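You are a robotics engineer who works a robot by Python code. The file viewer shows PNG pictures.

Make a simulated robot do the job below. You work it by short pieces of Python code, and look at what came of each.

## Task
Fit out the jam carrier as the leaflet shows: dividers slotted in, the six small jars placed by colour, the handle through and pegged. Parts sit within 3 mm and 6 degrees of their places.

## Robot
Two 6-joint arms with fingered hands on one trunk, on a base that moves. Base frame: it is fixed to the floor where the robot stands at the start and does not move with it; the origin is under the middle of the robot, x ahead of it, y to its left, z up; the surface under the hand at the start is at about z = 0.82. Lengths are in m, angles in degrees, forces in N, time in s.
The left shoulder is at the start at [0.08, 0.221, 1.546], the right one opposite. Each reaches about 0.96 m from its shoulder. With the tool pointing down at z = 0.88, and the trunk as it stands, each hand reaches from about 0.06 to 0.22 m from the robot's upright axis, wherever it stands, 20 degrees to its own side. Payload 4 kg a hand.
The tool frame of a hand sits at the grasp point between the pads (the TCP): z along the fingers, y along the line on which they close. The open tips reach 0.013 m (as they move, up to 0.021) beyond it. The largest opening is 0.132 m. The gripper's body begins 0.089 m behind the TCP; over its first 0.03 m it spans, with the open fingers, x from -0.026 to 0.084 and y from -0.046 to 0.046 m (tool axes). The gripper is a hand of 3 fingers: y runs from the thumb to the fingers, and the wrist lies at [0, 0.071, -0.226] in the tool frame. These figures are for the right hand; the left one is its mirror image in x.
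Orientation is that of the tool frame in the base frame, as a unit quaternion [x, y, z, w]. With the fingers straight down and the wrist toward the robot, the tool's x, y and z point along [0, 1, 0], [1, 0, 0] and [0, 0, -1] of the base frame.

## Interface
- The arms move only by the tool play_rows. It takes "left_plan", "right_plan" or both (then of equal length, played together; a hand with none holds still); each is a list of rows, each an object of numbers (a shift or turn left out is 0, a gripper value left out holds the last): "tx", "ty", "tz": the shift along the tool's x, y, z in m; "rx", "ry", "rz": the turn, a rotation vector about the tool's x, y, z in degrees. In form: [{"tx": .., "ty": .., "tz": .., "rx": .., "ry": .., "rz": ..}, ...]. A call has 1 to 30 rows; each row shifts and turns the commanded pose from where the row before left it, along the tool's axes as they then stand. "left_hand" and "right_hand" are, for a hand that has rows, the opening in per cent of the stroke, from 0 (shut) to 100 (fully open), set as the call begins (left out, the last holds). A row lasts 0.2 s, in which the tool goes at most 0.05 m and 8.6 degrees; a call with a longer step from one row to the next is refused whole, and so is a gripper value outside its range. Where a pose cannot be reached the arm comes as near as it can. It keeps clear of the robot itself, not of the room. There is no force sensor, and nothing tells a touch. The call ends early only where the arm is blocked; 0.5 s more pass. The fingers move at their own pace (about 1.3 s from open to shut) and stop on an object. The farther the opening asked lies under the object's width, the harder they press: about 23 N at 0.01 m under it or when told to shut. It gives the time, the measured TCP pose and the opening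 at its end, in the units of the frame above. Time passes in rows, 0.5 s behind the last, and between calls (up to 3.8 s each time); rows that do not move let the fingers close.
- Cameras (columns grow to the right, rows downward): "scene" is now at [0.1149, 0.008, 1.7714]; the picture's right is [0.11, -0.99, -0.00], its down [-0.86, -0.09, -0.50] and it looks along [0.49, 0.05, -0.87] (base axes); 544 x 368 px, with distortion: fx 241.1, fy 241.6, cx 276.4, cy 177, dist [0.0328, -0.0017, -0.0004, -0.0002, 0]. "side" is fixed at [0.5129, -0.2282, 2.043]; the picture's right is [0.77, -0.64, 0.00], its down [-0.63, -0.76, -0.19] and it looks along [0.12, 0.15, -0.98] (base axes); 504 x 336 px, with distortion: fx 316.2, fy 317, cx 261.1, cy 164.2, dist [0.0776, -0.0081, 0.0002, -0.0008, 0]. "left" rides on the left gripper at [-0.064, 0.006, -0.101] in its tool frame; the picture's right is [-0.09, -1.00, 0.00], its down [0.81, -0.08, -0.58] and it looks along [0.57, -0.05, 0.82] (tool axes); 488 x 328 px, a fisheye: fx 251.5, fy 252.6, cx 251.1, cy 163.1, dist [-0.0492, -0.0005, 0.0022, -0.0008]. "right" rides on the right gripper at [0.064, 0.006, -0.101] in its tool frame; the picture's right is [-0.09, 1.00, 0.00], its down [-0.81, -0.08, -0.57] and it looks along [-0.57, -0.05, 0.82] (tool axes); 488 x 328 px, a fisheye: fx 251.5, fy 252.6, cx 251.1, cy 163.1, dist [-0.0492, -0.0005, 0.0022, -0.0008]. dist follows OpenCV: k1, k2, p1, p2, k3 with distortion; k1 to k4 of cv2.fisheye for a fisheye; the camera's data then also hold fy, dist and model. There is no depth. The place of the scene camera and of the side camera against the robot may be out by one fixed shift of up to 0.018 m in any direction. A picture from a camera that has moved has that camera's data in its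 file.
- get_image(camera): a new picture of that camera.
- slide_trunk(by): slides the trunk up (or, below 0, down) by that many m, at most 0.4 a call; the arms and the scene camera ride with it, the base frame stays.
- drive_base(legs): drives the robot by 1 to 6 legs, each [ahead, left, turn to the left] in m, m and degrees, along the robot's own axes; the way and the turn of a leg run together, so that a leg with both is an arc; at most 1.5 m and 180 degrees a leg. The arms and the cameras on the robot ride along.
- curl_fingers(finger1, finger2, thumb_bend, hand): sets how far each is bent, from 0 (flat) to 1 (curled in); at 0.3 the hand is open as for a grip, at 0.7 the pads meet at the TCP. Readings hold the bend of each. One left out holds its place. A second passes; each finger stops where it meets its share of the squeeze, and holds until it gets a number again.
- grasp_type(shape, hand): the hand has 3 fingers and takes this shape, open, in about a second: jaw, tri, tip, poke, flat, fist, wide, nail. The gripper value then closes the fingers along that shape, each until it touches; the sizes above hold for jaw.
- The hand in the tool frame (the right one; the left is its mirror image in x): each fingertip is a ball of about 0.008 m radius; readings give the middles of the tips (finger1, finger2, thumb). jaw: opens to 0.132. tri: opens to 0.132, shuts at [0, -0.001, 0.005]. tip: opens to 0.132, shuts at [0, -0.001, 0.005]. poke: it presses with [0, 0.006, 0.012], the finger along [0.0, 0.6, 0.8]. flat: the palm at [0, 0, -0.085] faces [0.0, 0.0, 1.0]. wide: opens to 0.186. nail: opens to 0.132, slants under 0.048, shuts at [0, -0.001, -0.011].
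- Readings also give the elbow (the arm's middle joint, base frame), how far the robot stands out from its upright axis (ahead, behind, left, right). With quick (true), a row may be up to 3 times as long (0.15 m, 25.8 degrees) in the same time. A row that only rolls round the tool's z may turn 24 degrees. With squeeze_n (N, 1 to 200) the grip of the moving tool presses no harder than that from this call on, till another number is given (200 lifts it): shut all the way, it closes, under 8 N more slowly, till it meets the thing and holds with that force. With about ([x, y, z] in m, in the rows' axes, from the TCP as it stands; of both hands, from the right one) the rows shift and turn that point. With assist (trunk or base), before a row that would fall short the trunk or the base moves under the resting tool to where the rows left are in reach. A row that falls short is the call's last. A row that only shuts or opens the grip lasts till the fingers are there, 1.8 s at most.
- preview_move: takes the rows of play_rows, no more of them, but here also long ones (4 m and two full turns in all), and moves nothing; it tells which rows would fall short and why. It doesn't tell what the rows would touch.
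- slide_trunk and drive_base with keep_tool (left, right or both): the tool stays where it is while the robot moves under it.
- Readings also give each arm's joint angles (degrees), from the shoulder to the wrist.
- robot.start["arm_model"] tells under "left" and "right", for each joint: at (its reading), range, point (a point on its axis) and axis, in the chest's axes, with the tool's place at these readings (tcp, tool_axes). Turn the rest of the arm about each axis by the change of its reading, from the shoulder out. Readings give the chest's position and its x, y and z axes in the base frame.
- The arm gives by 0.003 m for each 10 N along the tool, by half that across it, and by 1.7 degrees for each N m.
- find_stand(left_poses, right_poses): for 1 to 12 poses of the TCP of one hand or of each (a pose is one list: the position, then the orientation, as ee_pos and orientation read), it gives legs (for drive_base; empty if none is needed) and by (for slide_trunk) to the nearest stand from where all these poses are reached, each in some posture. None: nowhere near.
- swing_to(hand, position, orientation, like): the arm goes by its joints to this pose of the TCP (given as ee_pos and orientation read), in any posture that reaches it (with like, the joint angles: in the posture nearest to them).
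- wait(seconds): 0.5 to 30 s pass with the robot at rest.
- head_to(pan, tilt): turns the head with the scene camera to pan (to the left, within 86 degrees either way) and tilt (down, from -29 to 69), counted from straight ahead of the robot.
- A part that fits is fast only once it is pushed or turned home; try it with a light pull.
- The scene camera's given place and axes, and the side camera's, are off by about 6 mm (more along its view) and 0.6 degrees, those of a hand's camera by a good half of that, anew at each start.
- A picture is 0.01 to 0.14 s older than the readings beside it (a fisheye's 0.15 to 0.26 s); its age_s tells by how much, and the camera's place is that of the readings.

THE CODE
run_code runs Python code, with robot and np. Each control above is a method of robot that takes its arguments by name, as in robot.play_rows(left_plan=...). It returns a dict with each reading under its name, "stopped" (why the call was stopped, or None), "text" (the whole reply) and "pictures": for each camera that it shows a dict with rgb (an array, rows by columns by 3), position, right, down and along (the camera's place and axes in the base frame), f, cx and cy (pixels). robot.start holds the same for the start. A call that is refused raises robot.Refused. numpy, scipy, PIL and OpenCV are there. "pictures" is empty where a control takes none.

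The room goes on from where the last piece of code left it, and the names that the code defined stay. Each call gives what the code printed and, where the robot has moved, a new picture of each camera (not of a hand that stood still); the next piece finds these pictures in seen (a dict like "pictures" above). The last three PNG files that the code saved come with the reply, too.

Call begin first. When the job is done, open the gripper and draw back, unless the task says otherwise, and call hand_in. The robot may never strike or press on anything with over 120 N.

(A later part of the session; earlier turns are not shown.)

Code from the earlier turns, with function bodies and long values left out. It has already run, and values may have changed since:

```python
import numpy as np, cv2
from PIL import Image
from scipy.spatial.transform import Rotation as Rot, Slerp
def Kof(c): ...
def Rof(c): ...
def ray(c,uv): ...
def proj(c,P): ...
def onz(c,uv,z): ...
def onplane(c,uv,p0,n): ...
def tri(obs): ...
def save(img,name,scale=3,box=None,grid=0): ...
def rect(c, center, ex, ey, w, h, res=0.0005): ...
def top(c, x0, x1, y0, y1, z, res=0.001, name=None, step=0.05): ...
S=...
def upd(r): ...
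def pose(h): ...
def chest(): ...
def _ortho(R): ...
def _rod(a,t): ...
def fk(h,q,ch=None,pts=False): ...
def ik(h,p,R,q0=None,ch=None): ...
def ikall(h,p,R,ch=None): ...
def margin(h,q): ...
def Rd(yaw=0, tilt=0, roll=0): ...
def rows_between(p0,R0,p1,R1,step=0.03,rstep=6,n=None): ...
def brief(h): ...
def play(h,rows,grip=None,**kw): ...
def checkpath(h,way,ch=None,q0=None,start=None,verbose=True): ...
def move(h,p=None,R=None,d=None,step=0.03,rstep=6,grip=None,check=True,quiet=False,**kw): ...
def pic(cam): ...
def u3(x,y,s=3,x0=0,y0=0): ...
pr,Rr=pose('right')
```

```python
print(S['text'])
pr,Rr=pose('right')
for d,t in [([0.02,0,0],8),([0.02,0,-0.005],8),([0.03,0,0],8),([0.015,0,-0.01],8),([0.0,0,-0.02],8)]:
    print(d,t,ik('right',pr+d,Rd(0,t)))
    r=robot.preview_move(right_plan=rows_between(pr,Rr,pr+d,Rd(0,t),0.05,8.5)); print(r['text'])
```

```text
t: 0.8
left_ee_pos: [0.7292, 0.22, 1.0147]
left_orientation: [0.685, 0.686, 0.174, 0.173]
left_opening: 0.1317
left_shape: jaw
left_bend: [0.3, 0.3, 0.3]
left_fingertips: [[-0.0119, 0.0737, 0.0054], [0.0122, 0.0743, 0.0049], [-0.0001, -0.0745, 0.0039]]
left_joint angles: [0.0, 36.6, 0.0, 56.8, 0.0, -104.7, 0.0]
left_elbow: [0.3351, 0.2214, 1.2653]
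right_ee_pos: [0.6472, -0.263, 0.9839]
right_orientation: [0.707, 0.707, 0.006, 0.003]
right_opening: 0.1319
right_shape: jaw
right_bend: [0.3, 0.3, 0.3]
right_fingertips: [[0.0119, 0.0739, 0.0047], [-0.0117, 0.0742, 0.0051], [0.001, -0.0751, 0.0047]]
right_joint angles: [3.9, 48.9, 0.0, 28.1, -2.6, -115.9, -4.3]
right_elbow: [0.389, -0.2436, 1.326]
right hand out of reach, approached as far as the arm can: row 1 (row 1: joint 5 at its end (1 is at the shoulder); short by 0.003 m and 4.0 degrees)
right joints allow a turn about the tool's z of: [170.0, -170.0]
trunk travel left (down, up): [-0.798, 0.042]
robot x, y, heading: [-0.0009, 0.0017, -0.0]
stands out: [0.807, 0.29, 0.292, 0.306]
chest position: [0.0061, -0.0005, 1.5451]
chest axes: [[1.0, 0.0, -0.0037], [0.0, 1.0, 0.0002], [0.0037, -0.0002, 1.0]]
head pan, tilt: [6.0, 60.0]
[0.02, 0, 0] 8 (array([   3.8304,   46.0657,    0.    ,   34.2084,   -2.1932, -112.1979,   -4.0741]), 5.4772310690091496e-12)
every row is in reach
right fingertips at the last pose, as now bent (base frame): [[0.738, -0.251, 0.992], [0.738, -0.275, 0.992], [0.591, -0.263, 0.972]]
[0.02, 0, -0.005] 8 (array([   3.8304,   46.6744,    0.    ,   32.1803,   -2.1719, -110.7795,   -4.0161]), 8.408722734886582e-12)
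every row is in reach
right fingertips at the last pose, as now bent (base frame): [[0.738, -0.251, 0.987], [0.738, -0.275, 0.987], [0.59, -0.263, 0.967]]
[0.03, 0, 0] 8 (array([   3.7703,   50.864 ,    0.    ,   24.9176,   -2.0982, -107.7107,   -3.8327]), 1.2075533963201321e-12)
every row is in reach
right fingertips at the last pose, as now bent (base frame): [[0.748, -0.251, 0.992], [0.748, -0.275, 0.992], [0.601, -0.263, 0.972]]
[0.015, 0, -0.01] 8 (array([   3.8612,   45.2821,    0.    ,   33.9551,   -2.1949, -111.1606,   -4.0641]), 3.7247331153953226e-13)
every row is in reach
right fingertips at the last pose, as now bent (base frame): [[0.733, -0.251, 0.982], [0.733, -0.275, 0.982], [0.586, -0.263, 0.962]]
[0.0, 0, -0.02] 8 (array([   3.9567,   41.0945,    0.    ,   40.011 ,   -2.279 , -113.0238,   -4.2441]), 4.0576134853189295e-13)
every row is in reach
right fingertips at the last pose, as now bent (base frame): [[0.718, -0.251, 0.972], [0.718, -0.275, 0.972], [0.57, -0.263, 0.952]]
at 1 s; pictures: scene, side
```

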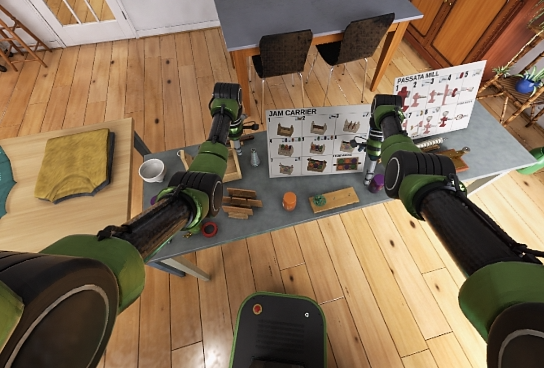

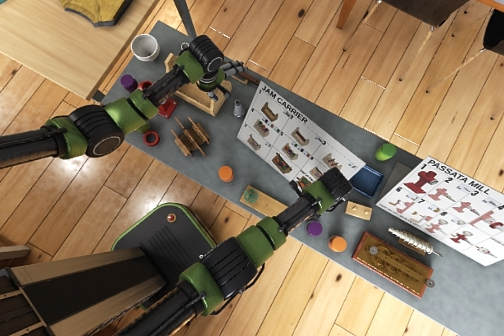

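```python
lib3 = r'''
class Short(Exception): pass
def play(h,rows,grip=None,strict=True,**kw):
    r=None
    for i in range(0,len(rows),30):
        a={h+'_plan':rows[i:i+30]}
        if grip is not None and i==0: a[h+'_hand']=float(grip)
        r=upd(robot.play_rows(**a,**kw))
        odd=[l for l in r['text'].split('\n') if not l.startswith(('t:','left_','right_','trunk travel','robot x','stands out','chest','head pan')) and 'joints allow' not in l]
        if odd: print('NOTE:',odd)
        if r['stopped'] or 'out of reach' in r['text']:
            if strict: brief(h); raise Short(str(r['stopped']))
            break
    return r
def rows_poses(ps):
    rows=[]
    for (p0,R0),(p1,R1) in zip(ps[:-1],ps[1:]):
        d=R0.T@(p1-p0); r=np.degrees(Rot.from_matrix(R0.T@R1).as_rotvec())
        rows.append(dict(tx=float(d[0]),ty=float(d[1]),tz=float(d[2]),rx=float(r[0]),ry=float(r[1]),rz=float(r[2])))
    return rows
def jpath(h,q1,goal=None,step=0.04,rstep=7.5):
    q0=np.array(S[h+'_joint angles'],float); q1=np.array(q1,float); p0,R0=pose(h); ch=chest()
    a,b=fk(h,q0,ch); dp=p0-a; dr=Rot.from_matrix(b.T@R0).as_rotvec()
    a1,b1=fk(h,q1,ch)
    dp1,dr1=(dp,dr) if goal is None else (goal[0]-a1,Rot.from_matrix(b1.T@goal[1]).as_rotvec())
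    n=1
    while True:
        ps=[]
        for i in range(n+1):
            s=i/n; a,b=fk(h,q0+(q1-q0)*s,ch); ps.append((a+dp*(1-s)+dp1*s,b@Rot.from_rotvec(dr*(1-s)+dr1*s).as_matrix()))
        rows=rows_poses(ps)
        m=max(max(np.linalg.norm([r['tx'],r['ty'],r['tz']])/step,np.linalg.norm([r['rx'],r['ry'],r['rz']])/rstep) for r in rows)
        if m<=1: return ps,rows
        n=max(n+1,int(n*m))
def jmove(h,q1=None,p=None,R=None,q0=None,dry=False,step=0.04,rstep=7.5,**kw):
    goal=None
    if q1 is None:
        p=np.array(p,float); q1,e=ik(h,p,R,q0); goal=(p,R)
        if e>1: raise RuntimeError('no ik %s %.1f'%(q1.round(0),e))
    ps,rows=jpath(h,q1,goal,step,rstep)
    if dry:
        print('q1',np.array(q1).round(0),'rows',len(rows))
        for p_,R_ in ps[::max(1,len(ps)//6)]+[ps[-1]]: print('   ',p_.round(3),R_[:,2].round(2))
        return
    r=play(h,rows,**kw); brief(h); return r
'''
open('lib3.py','w').write(lib3); exec(lib3)
pr,Rr=pose('right')
move('right',pr+[0.012,0,-0.008],Rd(0,8),check=False,rstep=8.5)
jmove('right',p=[0.64,-0.30,1.0],R=Rd(-5,35),dry=True)
```

```text
t 2.5 right p [ 0.6563 -0.263   0.9789] z [ 0.138 -0.003 -0.99 ] yaw 0.1 open 0.1319 q [3.9, 41.2, 0.0, 42.8, -2.4, -115.7, -4.3]
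    err mm [-2.9  0.   3. ] deg 0.19
q1 [   8.   18.    0.   83.   -0. -106.   -4.] rows 4
    [ 0.656 -0.263  0.979] [ 0.14 -0.   -0.99]
    [ 0.659 -0.273  0.974] [ 0.25 -0.01 -0.97]
    [ 0.657 -0.283  0.976] [ 0.37 -0.02 -0.93]
    [ 0.651 -0.292  0.985] [ 0.47 -0.03 -0.88]
    [ 0.64 -0.3   1.  ] [ 0.57 -0.05 -0.82]
    [ 0.64 -0.3   1.  ] [ 0.57 -0.05 -0.82]
at 3 s; pictures: scene, right, side
```

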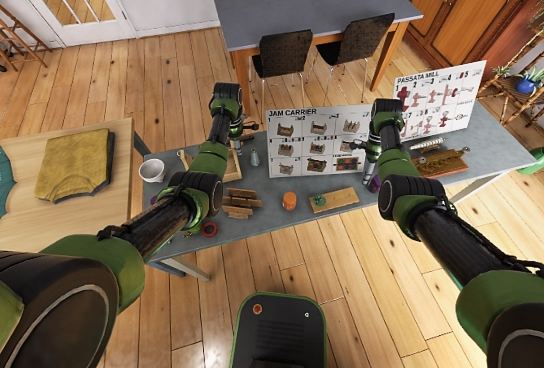

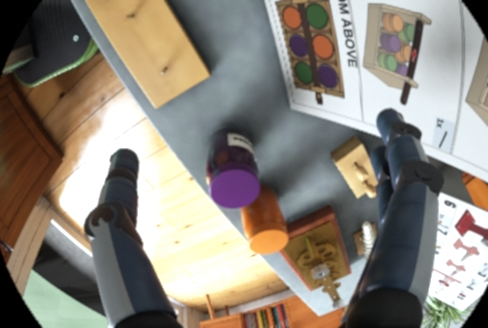

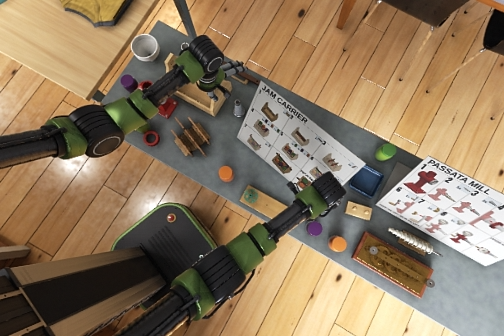

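```python
jmove('right',p=[0.64,-0.30,1.0],R=Rd(-5,35))
move('right',[0.58,-0.36,1.08],Rd(-15,52))
move('right',[0.45,-0.45,1.2],Rd(-30,70))
move('right',[0.2,-0.65,1.2],Rd(-72,65))
move('left',[0.72,0.22,1.12],Rd(0,47))
move('left',[0.55,0.4,1.2],Rd(20,65))
move('left',[0.2,0.65,1.2],Rd(75,65))
print(S['text'])
c0=pic('side'); c1=pic('scene')
top(c0,0.2,1.15,-0.7,0.8,0.82,0.001,'a.png',0.1)
save(c1,'b.png',4,(120,90,480,280))
```

```text
t 4.1 right p [ 0.6402 -0.2989  0.999 ] z [ 0.57  -0.051 -0.82 ] yaw -5.4 open 0.1319 q [8.6, 17.3, 0.0, 83.9, -0.1, -106.0, -3.4]
t 6.2 right p [ 0.5818 -0.361   1.0808] z [ 0.764 -0.201 -0.612] yaw -14.5 open 0.1319 q [16.1, 2.4, 0.0, 111.3, 0.2, -101.2, -1.2]
    err mm [ 1.8 -1.   0.8] deg 0.45
t 8.2 right p [ 0.446  -0.4507  1.1972] z [ 0.814 -0.471 -0.339] yaw -30.0 open 0.1319 q [34.1, -14.6, 0.0, 140.4, 2.1, -95.7, -3.4]
    err mm [-4.  -0.7 -2.8] deg 0.17
t 11.0 right p [ 0.2008 -0.6493  1.2025] z [ 0.277 -0.863 -0.423] yaw -71.7 open 0.1319 q [76.3, -8.1, 0.0, 138.7, 1.9, -105.7, -3.5]
    err mm [0.8 0.7 2.5] deg 0.24
t 13.2 left p [0.719  0.22   1.1212] z [ 0.733 -0.001 -0.681] yaw 0.0 open 0.1317 q [0.0, 24.8, 0.0, 89.7, 0.1, -107.1, 0.1]
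    err mm [-1.   0.   1.2] deg 0.14
t 15.5 left p [0.5508 0.4002 1.199 ] z [ 0.851  0.305 -0.427] yaw 20.3 open 0.1317 q [21.7, 0.4, 0.0, 129.2, 1.1, -104.7, -1.4]
    err mm [ 0.8  0.2 -1. ] deg 0.42
t 19.5 left p [0.1994 0.6508 1.2033] z [ 0.236  0.88  -0.412] yaw 75.6 open 0.1317 q [74.4, -8.4, 0.0, 138.3, -0.1, -104.3, 0.7]
    err mm [-0.6  0.8  3.3] deg 0.69
t: 19.5
left_ee_pos: [0.1994, 0.6508, 1.2033]
left_orientation: [0.108, 0.833, 0.537, 0.072]
left_opening: 0.1317
left_shape: jaw
left_bend: [0.3, 0.3, 0.3]
left_fingertips: [[-0.0119, 0.0737, 0.0054], [0.0122, 0.0743, 0.0049], [-0.0001, -0.0745, 0.0039]]
left_joint angles: [74.4, -8.4, 0.0, 138.3, -0.1, -104.3, 0.7]
left_elbow: [0.0763, 0.2042, 1.1699]
right_ee_pos: [0.1986, -0.6475, 1.2039]
right_orientation: [0.833, 0.133, 0.082, 0.531]
right_opening: 0.1319
right_shape: jaw
right_bend: [0.3, 0.3, 0.3]
right_fingertips: [[0.0119, 0.0739, 0.0047], [-0.0117, 0.0742, 0.0051], [0.001, -0.0751, 0.0047]]
right_joint angles: [75.9, -8.1, 0.0, 138.7, 1.6, -105.7, -3.2]
right_elbow: [0.0748, -0.2053, 1.1677]
left joints allow a turn about the tool's z of: [170.0, -170.0]
trunk travel left (down, up): [-0.798, 0.042]
robot x, y, heading: [-0.0009, 0.0017, -0.0]
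stands out: [0.29, 0.29, 0.699, 0.698]
chest position: [-0.0003, 0.0003, 1.5461]
chest axes: [[1.0, 0.0, -0.0006], [0.0, 1.0, 0.0], [0.0006, 0.0, 1.0]]
head pan, tilt: [6.0, 60.0]
at 20 s; pictures: scene, right, left, side, a.png, b.png
```

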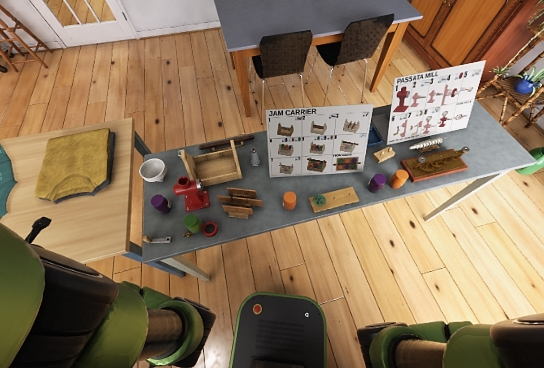

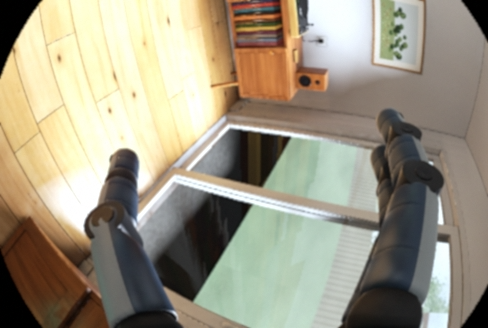

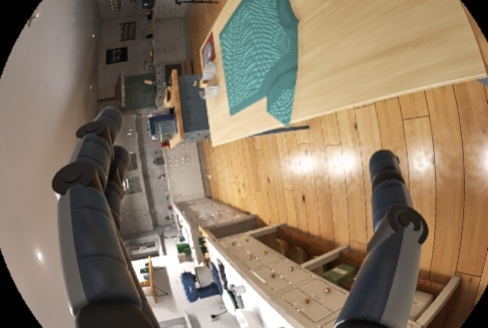

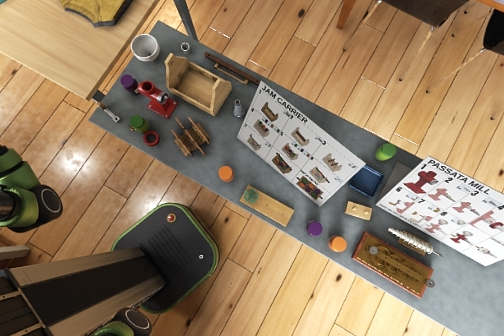

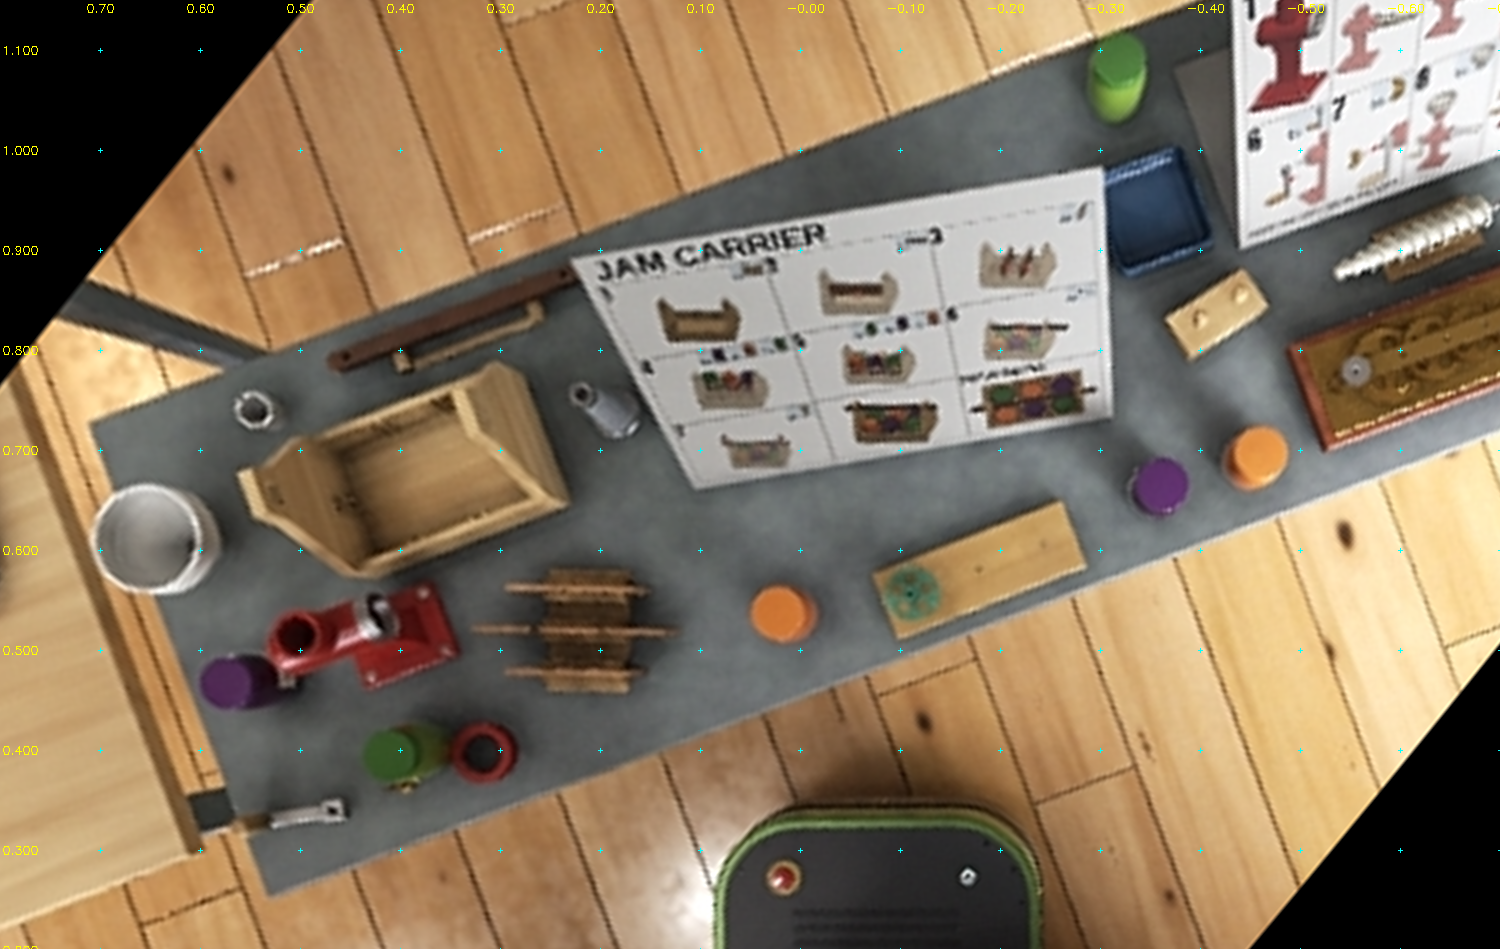

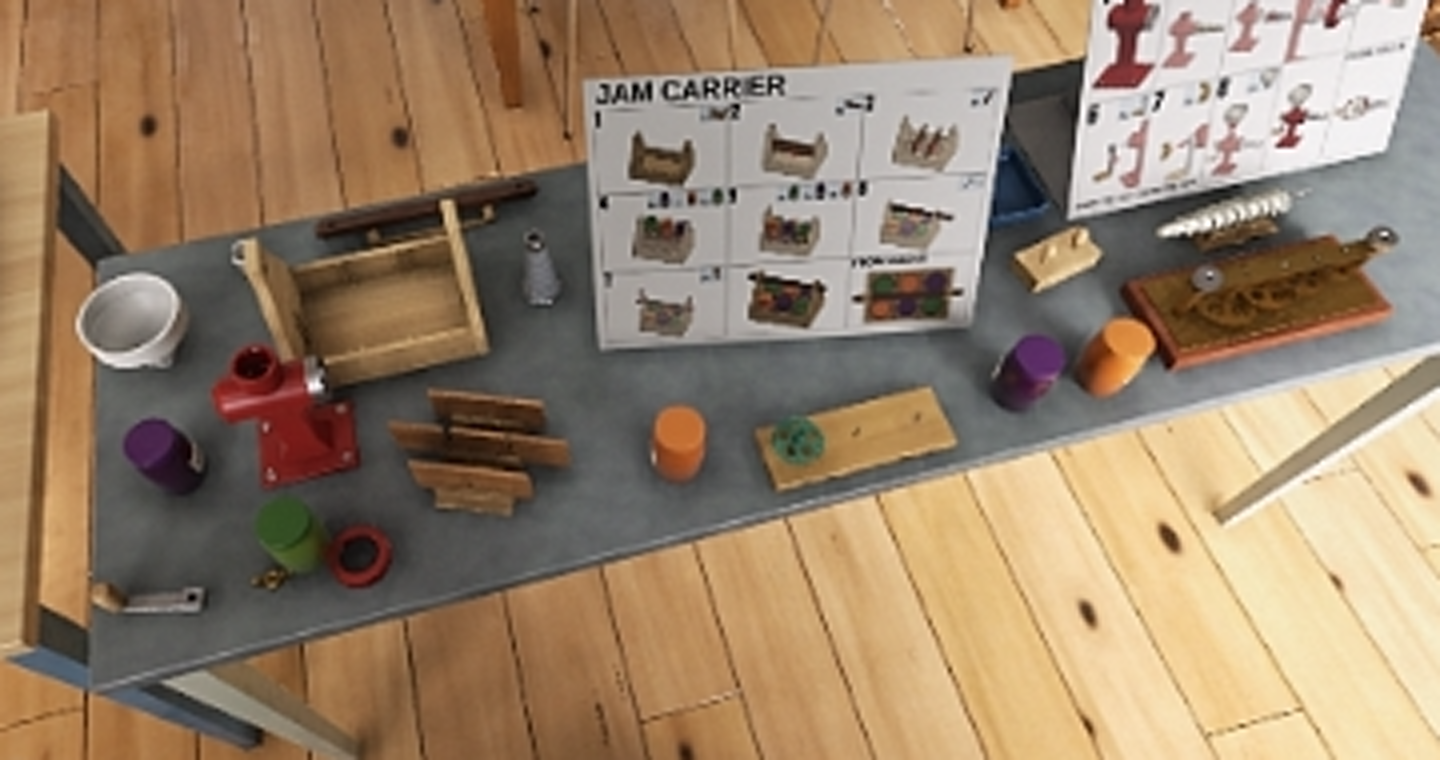

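```python
SIDE0,SCENE0=c0,c1
lib4=r'''
CAMT={'right':(np.array([0.064,0.006,-0.101]),np.array([[-0.09,1,0],[-0.81,-0.08,-0.57],[-0.57,-0.05,0.82]]).T),
      'left':(np.array([-0.064,0.006,-0.101]),np.array([[-0.09,-1,0],[0.81,-0.08,-0.58],[0.57,-0.05,0.82]]).T)}
def lookposes(h,cpos,target,n=24,q0=None,show=True):
    cpos=np.array(cpos,float); a=np.array(target,float)-cpos; a/=np.linalg.norm(a)
    r=np.cross(a,[0,0,1.]) if abs(a[2])<.98 else np.cross(a,[1.,0,0]); r/=np.linalg.norm(r); d=np.cross(a,r)
    out=[]; t,Rc=CAMT[h]; Rc=_ortho(Rc)
    for k in range(n):
        Rw=np.array([r,d,a]).T@Rot.from_euler('z',k*360/n,degrees=True).as_matrix()
        R=Rw@Rc.T; p=cpos-R@t
        q,e=ik(h,p,R,q0 if q0 is not None else [10,20,0,80,0,-70,0])
        if e>1:
            for s in(-1,1):
                q,e=ik(h,p,R,[10,20,0,80,0,-70,s*120])
                if e<1: break
        if e<1:
            out.append((k*360/n,p,R,q))
            if show: print(len(out)-1,k*360/n,p.round(3),'z',R[:,2].round(2),q.round(0),'m %.0f'%margin(h,q))
    return out
'''
open('lib4.py','w').write(lib4); exec(lib4)
BL=np.array([0.665,0.105,0.82]);BR=np.array([0.735,-0.31,0.82]);TL=np.array([0.81,0.128,1.085])
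ex=(BR-BL)/np.linalg.norm(BR-BL); ey=(BL-TL); ey-=ex*ey.dot(ex); H=np.linalg.norm(ey); ey/=H; nrm=np.cross(ex,ey); LC=(BR+TL)/2
print(ex,ey,nrm,H,LC)
L=lookposes('right',LC-nrm*0.26,LC)
```

```text
[ 0.1663 -0.9861  0.    ] [-0.4778 -0.0806 -0.8747] [ 0.8626  0.1455 -0.4846] 0.30294708039775586 [ 0.7725 -0.091   0.9525]
0 0.0 [ 0.654 -0.111  1.025] z [0.98 0.17 0.1 ] [ -0.   5.   0.  62. 110. -54. -38.] m 54
1 15.0 [ 0.654 -0.112  1.025] z [1.   0.02 0.09] [ -5.   4.   0.  61. 130. -49. -42.] m 34
2 30.0 [ 0.654 -0.113  1.025] z [ 0.99 -0.12  0.04] [-11.   4.   0.  60. 152. -45. -49.] m 12
3 45.0 [ 0.654 -0.114  1.024] z [ 0.97 -0.25 -0.04] [-17.   4.   0.  60.  -5.  44. 123.] m 49
4 60.0 [ 0.653 -0.115  1.023] z [ 0.93 -0.35 -0.14] [-22.   5.   0.  61.  18.  45. 114.] m 58
5 75.0 [ 0.653 -0.116  1.022] z [ 0.87 -0.41 -0.27] [-26.   7.   0.  63.  39.  48. 108.] m 61
6 90.0 [ 0.652 -0.117  1.021] z [ 0.8  -0.45 -0.39] [-28.   8.   0.  66.  57.  51. 103.] m 64
7 105.0 [ 0.652 -0.117  1.02 ] z [ 0.73 -0.44 -0.52] [-29.  10.   0.  69.  73.  56.  99.] m 59
8 120.0 [ 0.651 -0.116  1.019] z [ 0.65 -0.39 -0.65] [-29.  11.   0.  72. -93. -61. -82.] m 54
9 135.0 [ 0.65  -0.116  1.018] z [ 0.58 -0.31 -0.75] [-28.  13.   0.  75. -80. -66. -82.] m 49
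10 150.0 [ 0.65  -0.115  1.017] z [ 0.52 -0.21 -0.83] [-26.  14.   0.  78. -68. -71. -81.] m 44
11 165.0 [ 0.649 -0.113  1.016] z [ 0.47 -0.07 -0.88] [-23.  16.   0.  81. -57. -76. -79.] m 39
12 180.0 [ 0.649 -0.112  1.016] z [ 0.43  0.07 -0.9 ] [-19.  16.   0.  83. -45. -81. -76.] m 34
13 195.0 [ 0.649 -0.111  1.016] z [ 0.42  0.22 -0.88] [-15.  17.   0.  84. -33. -84. -71.] m 31
14 210.0 [ 0.649 -0.11   1.016] z [ 0.42  0.36 -0.83] [-11.  17.   0.  85. -22. -87. -66.] m 28
15 225.0 [ 0.649 -0.108  1.017] z [ 0.45  0.48 -0.75] [ -7.  17.   0.  84. -10. -88. -61.] m 27
16 240.0 [ 0.649 -0.107  1.018] z [ 0.49  0.58 -0.65] [ -3.  16.   0.  84.   2. -88. -55.] m 27
17 255.0 [ 0.65  -0.107  1.019] z [ 0.54  0.65 -0.53] [  1.  15.   0.  82.  14. -86. -50.] m 29
18 270.0 [ 0.65  -0.106  1.02 ] z [ 0.61  0.68 -0.4 ] [  4.  14.   0.  80.  26. -83. -45.] m 32
19 285.0 [ 0.651 -0.106  1.021] z [ 0.68  0.68 -0.27] [  6.  12.   0.  77.  38. -80. -41.] m 35
20 300.0 [ 0.652 -0.107  1.023] z [ 0.76  0.63 -0.15] [  7.  10.   0.  74.  51. -75. -38.] m 40
21 315.0 [ 0.652 -0.107  1.024] z [ 0.83  0.55 -0.04] [  7.   9.   0.  71.  63. -70. -36.] m 45
22 330.0 [ 0.653 -0.108  1.024] z [0.9  0.44 0.04] [  6.   7.   0.  68.  77. -65. -35.] m 50
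23 345.0 [ 0.653 -0.109  1.025] z [0.95 0.31 0.09] [  4.   6.   0.  65.  93. -59. -35.] m 56
at 20 s; pictures: none, as the robot has not moved
```

```python
_,p,R,q=L[16]
jmove('right',p=p-nrm*0.08,R=R,q0=q,dry=True)
jmove('right',p=p-nrm*0.08,R=R,q0=q)
move('right',p,R)
c=pic('right'); LF0=c
Image.fromarray(rect(c,LC,ex,ey,0.5,0.36,0.00035)).save('a.png')
```

```text
q1 [ -2.   6.   0. 103.   3. -97. -56.] rows 20
    [ 0.199 -0.648  1.204] [ 0.28 -0.86 -0.42]
    [ 0.301 -0.625  1.182] [ 0.52 -0.73 -0.45]
    [ 0.396 -0.575  1.159] [ 0.7  -0.52 -0.49]
    [ 0.478 -0.502  1.137] [ 0.81 -0.27 -0.52]
    [ 0.539 -0.41   1.114] [ 0.83 -0.01 -0.56]
    [ 0.577 -0.305  1.092] [ 0.76  0.25 -0.6 ]
    [ 0.588 -0.193  1.071] [ 0.62  0.47 -0.63]
    [ 0.58  -0.119  1.057] [ 0.49  0.58 -0.65]
t 24.8 right p [ 0.5852 -0.1208  1.0577] z [ 0.488  0.587 -0.646] yaw 67.2 open 0.1319 q [-1.6, 6.0, 0.0, 103.9, 3.0, -97.6, -56.0]
t 25.9 right p [ 0.6484 -0.1071  1.0165] z [ 0.488  0.581 -0.651] yaw 67.5 open 0.1319 q [-3.1, 14.6, 0.0, 85.9, 2.2, -88.1, -55.1]
    err mm [-0.9  0.3 -1.5] deg 0.22
at 26 s; pictures: scene, right, side, a.png
```

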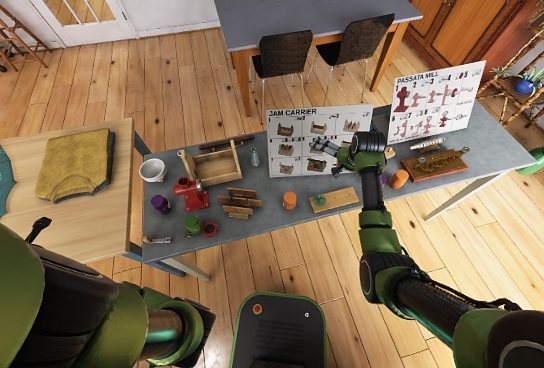

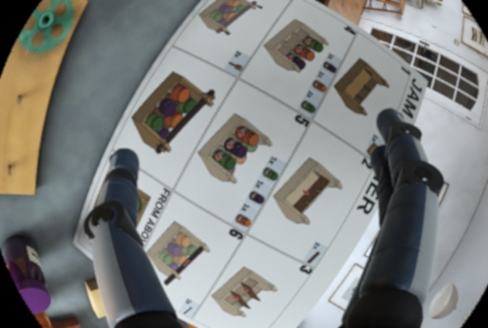

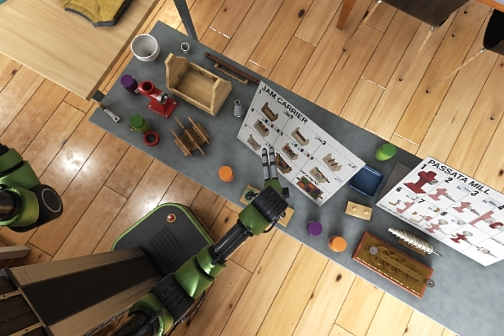

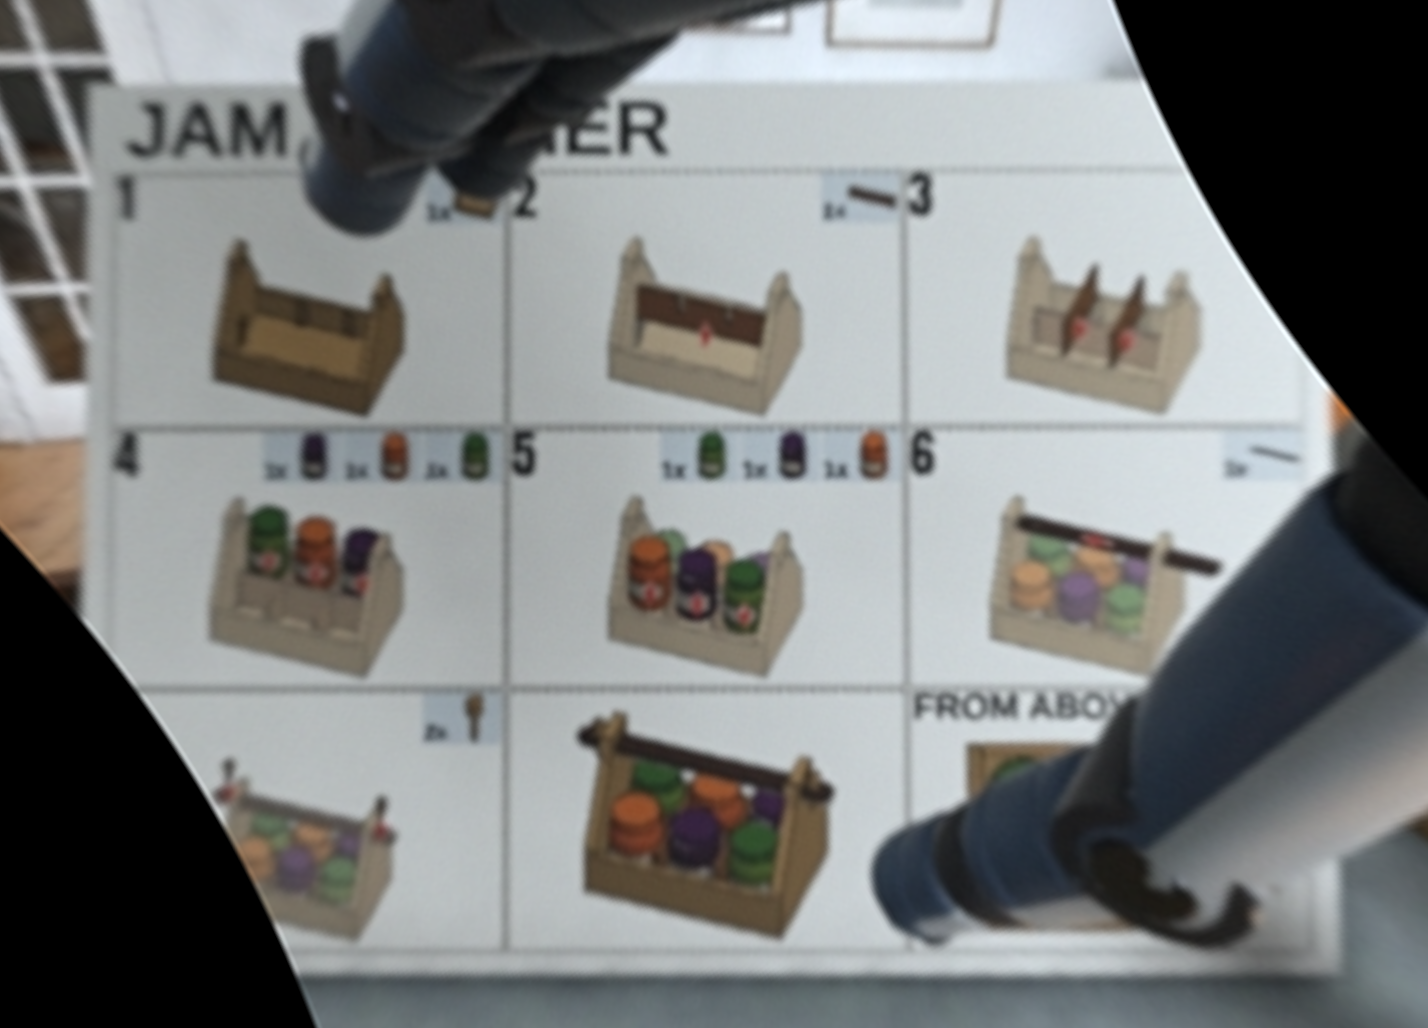

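```python
p0,R0=pose('right')
ims=[]
for (a,b) in [(-0.13,-0.05),(-0.09,0.055),(0.07,0.055),(0.12,-0.04)]:
    pp=p+nrm*0.06+ex*a+ey*b
    print(pp)
    move('right',pp,R)
    c=pic('right')
    ims.append(rect(c,LC+ex*(a)+ey*(b),ex,ey,0.27,0.2,0.00033))
move('right',p,R)
Image.fromarray(np.vstack([np.hstack([ims[0],ims[3]]),np.hstack([ims[1],ims[2]])])).save('a.png')
```

```text
[0.7033 0.0336 1.0327]
t 28.5 right p [0.7034 0.033  1.0348] z [ 0.488  0.58  -0.652] yaw 67.6 open 0.1319 q [-17.4, 28.2, 0.0, 68.5, -1.0, -84.1, -40.9]
    err mm [ 0.1 -0.6  2.1] deg 0.33
[ 0.6598 -0.0144  0.9408]
t 29.8 right p [ 0.6597 -0.0136  0.9398] z [ 0.484  0.589 -0.647] yaw 67.4 open 0.1319 q [-13.6, 19.9, 0.0, 65.5, 0.4, -72.9, -44.8]
    err mm [-0.1  0.8 -1. ] deg 0.38
[ 0.6864 -0.1721  0.9408]
t 31.5 right p [ 0.6852 -0.1726  0.9413] z [ 0.484  0.589 -0.647] yaw 67.3 open 0.1319 q [4.7, 22.1, 0.0, 62.3, 4.4, -72.7, -63.9]
    err mm [-1.2 -0.5  0.5] deg 0.36
[ 0.7401 -0.2138  1.0239]
t 32.8 right p [ 0.7391 -0.2149  1.0258] z [ 0.487  0.58  -0.653] yaw 67.4 open 0.1319 q [8.1, 31.4, 0.0, 61.9, 4.4, -81.7, -66.6]
    err mm [-1.  -1.1  1.9] deg 0.28
t 34.3 right p [ 0.65   -0.1047  1.0146] z [ 0.492  0.581 -0.648] yaw 67.5 open 0.1319 q [-3.2, 15.0, 0.0, 84.9, 2.2, -87.3, -54.7]
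    err mm [ 0.7  2.7 -3.4] deg 0.39
at 34 s; pictures: scene, right, side, a.png
```

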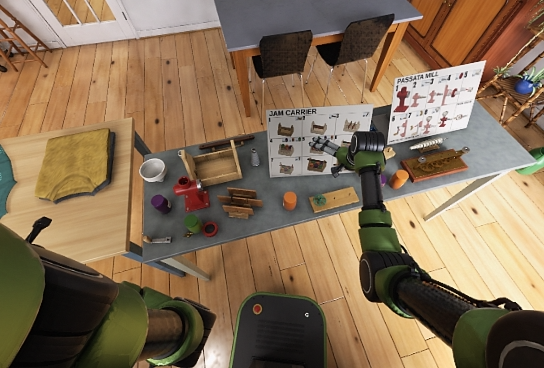

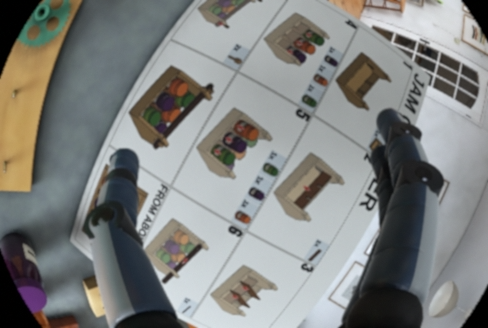

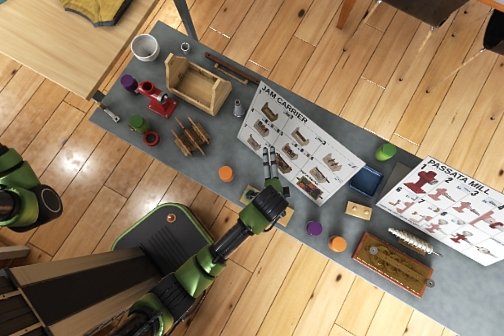

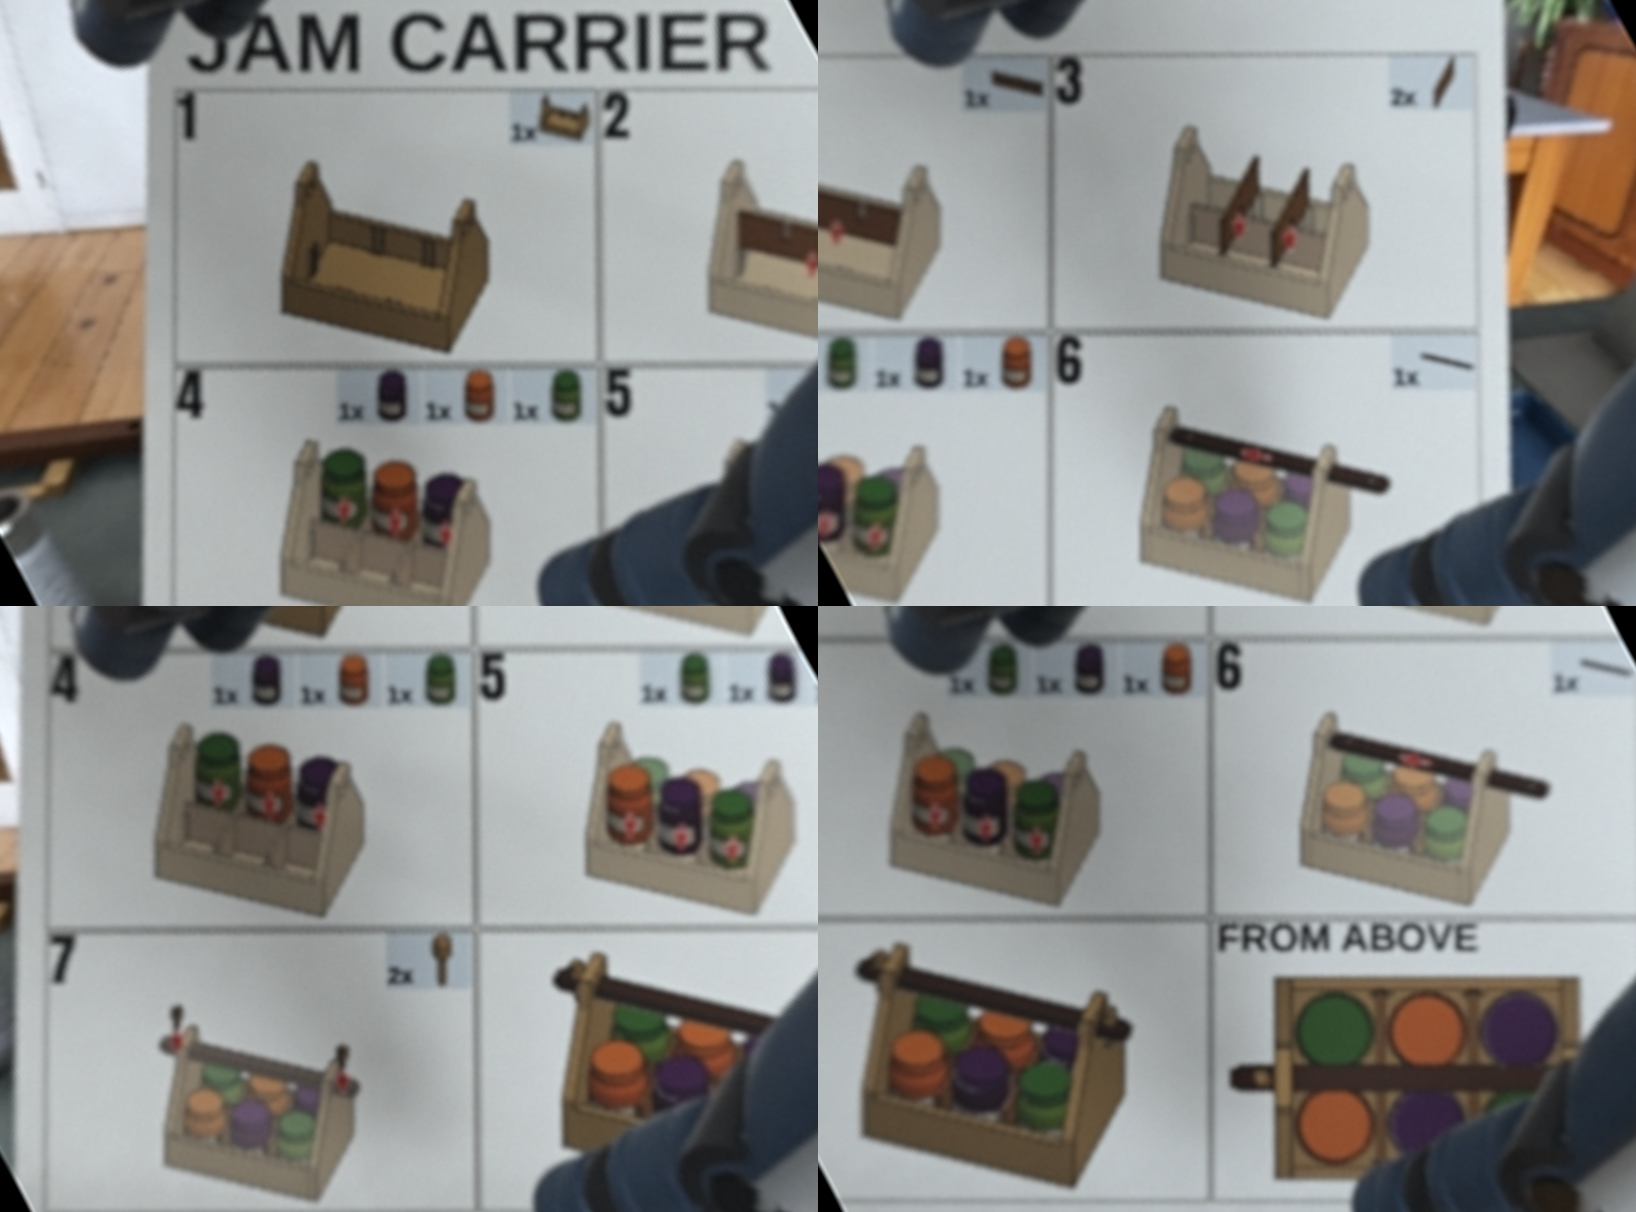

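```python
def settle(): return upd(robot.wait(seconds=0.5))
def snap(cam):
    settle(); return pic(cam)
def lookpose(h,cpos,target,roll,q0=None):
    cpos=np.array(cpos,float); a=np.array(target,float)-cpos; a/=np.linalg.norm(a)
    r=np.cross(a,[0,0,1.]); r/=np.linalg.norm(r); d=np.cross(a,r)
    t,Rc=CAMT[h]; Rc=_ortho(Rc)
    R=np.array([r,d,a]).T@Rot.from_euler('z',roll,degrees=True).as_matrix()@Rc.T
    return cpos-R@t,R
plan=[]
for off,tg,roll,dist in [((0,0),(0,0),240,0.26),((0.12,0),(0,0),200,0.25),((0.15,-0.08),(0.03,0),160,0.25),((0,-0.13),(0,0),150,0.25),((-0.12,-0.06),(-0.02,0),190,0.25),((-0.14,0.0),(0,0),230,0.26),((-0.08,-0.1),(0,0),280,0.26),((0.1,-0.1),(0,0),300,0.25),((0.05,0.04),(0,0),280,0.3),((0,0),(0,0),220,0.33)]:
    pp,RR=lookpose('right',LC-nrm*dist+ex*off[0]+ey*off[1],LC+ex*tg[0]+ey*tg[1],roll)
    tips=[pp+RR@np.array(v) for v in([0,0.085,0.01],[0,-0.085,0.01])]
    print(pp,[round(float((LC-t)@nrm),3) for t in tips],[round(t[2],3) for t in tips])
    plan.append((pp,RR))
checkpath('right',plan)
```

```text
[ 0.6493 -0.1074  1.018 ] [0.137, 0.128] [np.float64(1.075), np.float64(0.948)]
[ 0.6586 -0.1792  1.0169] [0.176, 0.095] [np.float64(1.031), np.float64(0.986)]
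[ 0.6844 -0.2111  1.0609] [0.184, 0.093] [np.float64(1.028), np.float64(1.075)]
[ 0.6811 -0.1093  1.0853] [0.167, 0.115] [np.float64(1.053), np.float64(1.099)]
[ 0.6509 -0.0317  1.0468] [0.103, 0.166] [np.float64(1.046), np.float64(1.028)]
[ 0.6252 -0.0273  1.0242] [0.127, 0.159] [np.float64(1.074), np.float64(0.961)]
[ 0.6627 -0.0573  1.0783] [0.126, 0.156] [np.float64(1.133), np.float64(1.013)]
[ 0.6825 -0.1604  1.0758] [0.113, 0.171] [np.float64(1.128), np.float64(1.016)]
[ 0.6065 -0.1447  1.0204] [0.192, 0.162] [np.float64(1.099), np.float64(0.938)]
[ 0.5885 -0.1189  1.0508] [0.207, 0.198] [np.float64(1.088), np.float64(0.998)]
  way [ 0.6493 -0.1074  1.018 ] q [ -3.  16.   0.  84.   2. -88. -55.] err 0.0 margin 27 dq 1
  way [ 0.6586 -0.1792  1.0169] q [   1.   16.    0.   85.   -9.  -67. -110.] err 0.0 margin 27 dq 7
  way [ 0.6844 -0.2111  1.0609] q [  -4.   15.    0.   91.  -23.  -54. -141.] err 0.0 margin 27 dq 7
  way [ 0.6811 -0.1093  1.0853] q [ -23.   34.    0.   66.  -54.  -86. -113.] err 0.0 margin 27 dq 11
  way [ 0.6509 -0.0317  1.0468] q [ -25.   34.    0.   64.  -36. -111.  -48.] err 0.0 margin 4 dq 11
  way [ 0.6252 -0.0273  1.0242] q [-24.  13.   0.  89. -16. -95. -11.] err 0.0 margin 4 dq 11
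  way [ 0.6627 -0.0573  1.0783] q [ -7.  14.   0.  92.  27. -92.   6.] err 0.0 margin 4 dq 11
  way [ 0.6825 -0.1604  1.0758] q [  13.   42.    0.   41.   36. -108.  -54.] err 0.0 margin 4 dq 16
  way [ 0.6065 -0.1447  1.0204] q [ 14.   9.   0.  79.  40. -85. -63.] err 0.0 margin 4 dq 16
  way [ 0.5885 -0.1189  1.0508] q [ -8.   8.   0. 102. -14. -96. -65.] err 0.0 margin 4 dq 16
at 34 s; pictures: none, as the robot has not moved
```

```python
CALR=[]
for pp,RR in plan:
    move('right',pp,RR,quiet=True)
    c=snap('right'); c['S']=dict(S); CALR.append(c)
    p2,R2=pose('right'); Rc=Rof(c)
    print(((p2-pp)*1000).round(1), R2.T@(c['position']-p2), Rot.from_matrix(R2.T@Rc).as_rotvec())
ims=[cv2.resize(rect(c,LC,ex,ey,0.5,0.36,0.001),None,fx=.8,fy=.8) for c in CALR]
Image.fromarray(np.vstack([np.hstack(ims[:4]),np.hstack(ims[4:8]),np.hstack(ims[8:]+[ims[0]*0]*2)])).save('a.png')
```

```text
[2.1 0.6 0.6] [ 0.0642  0.0058 -0.102 ] [-0.4624 -0.5089  1.6067]
[-0.9 -2.4  1.1] [ 0.0627  0.0072 -0.1014] [-0.4638 -0.5078  1.6066]
[-0.3  0.1  0.5] [ 0.0638  0.0052 -0.1001] [-0.4627 -0.511   1.6039]
[-0.4 -0.6 -0.5] [ 0.0631  0.0051 -0.1024] [-0.4642 -0.5044  1.6083]
[1.1 2.1 1.2] [ 0.0637  0.0063 -0.1018] [-0.4612 -0.5044  1.6056]
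[ 0.2 -1.2 -1.1] [ 0.0641  0.007  -0.1004] [-0.4657 -0.5063  1.6077]
[ 0.5 -0.   0.7] [ 0.0652  0.0061 -0.1012] [-0.466  -0.5098  1.6064]
[-0.5  0.7 -1.2] [ 0.0646  0.008  -0.1008] [-0.4647 -0.5106  1.6079]
[-1.1 -1.6  1.7] [ 0.0641  0.006  -0.1001] [-0.4623 -0.5054  1.6052]
[ 0.4 -0.1  1.1] [ 0.0637  0.0068 -0.102 ] [-0.4634 -0.5068  1.6067]
at 60 s; pictures: scene, right, side, a.png
```

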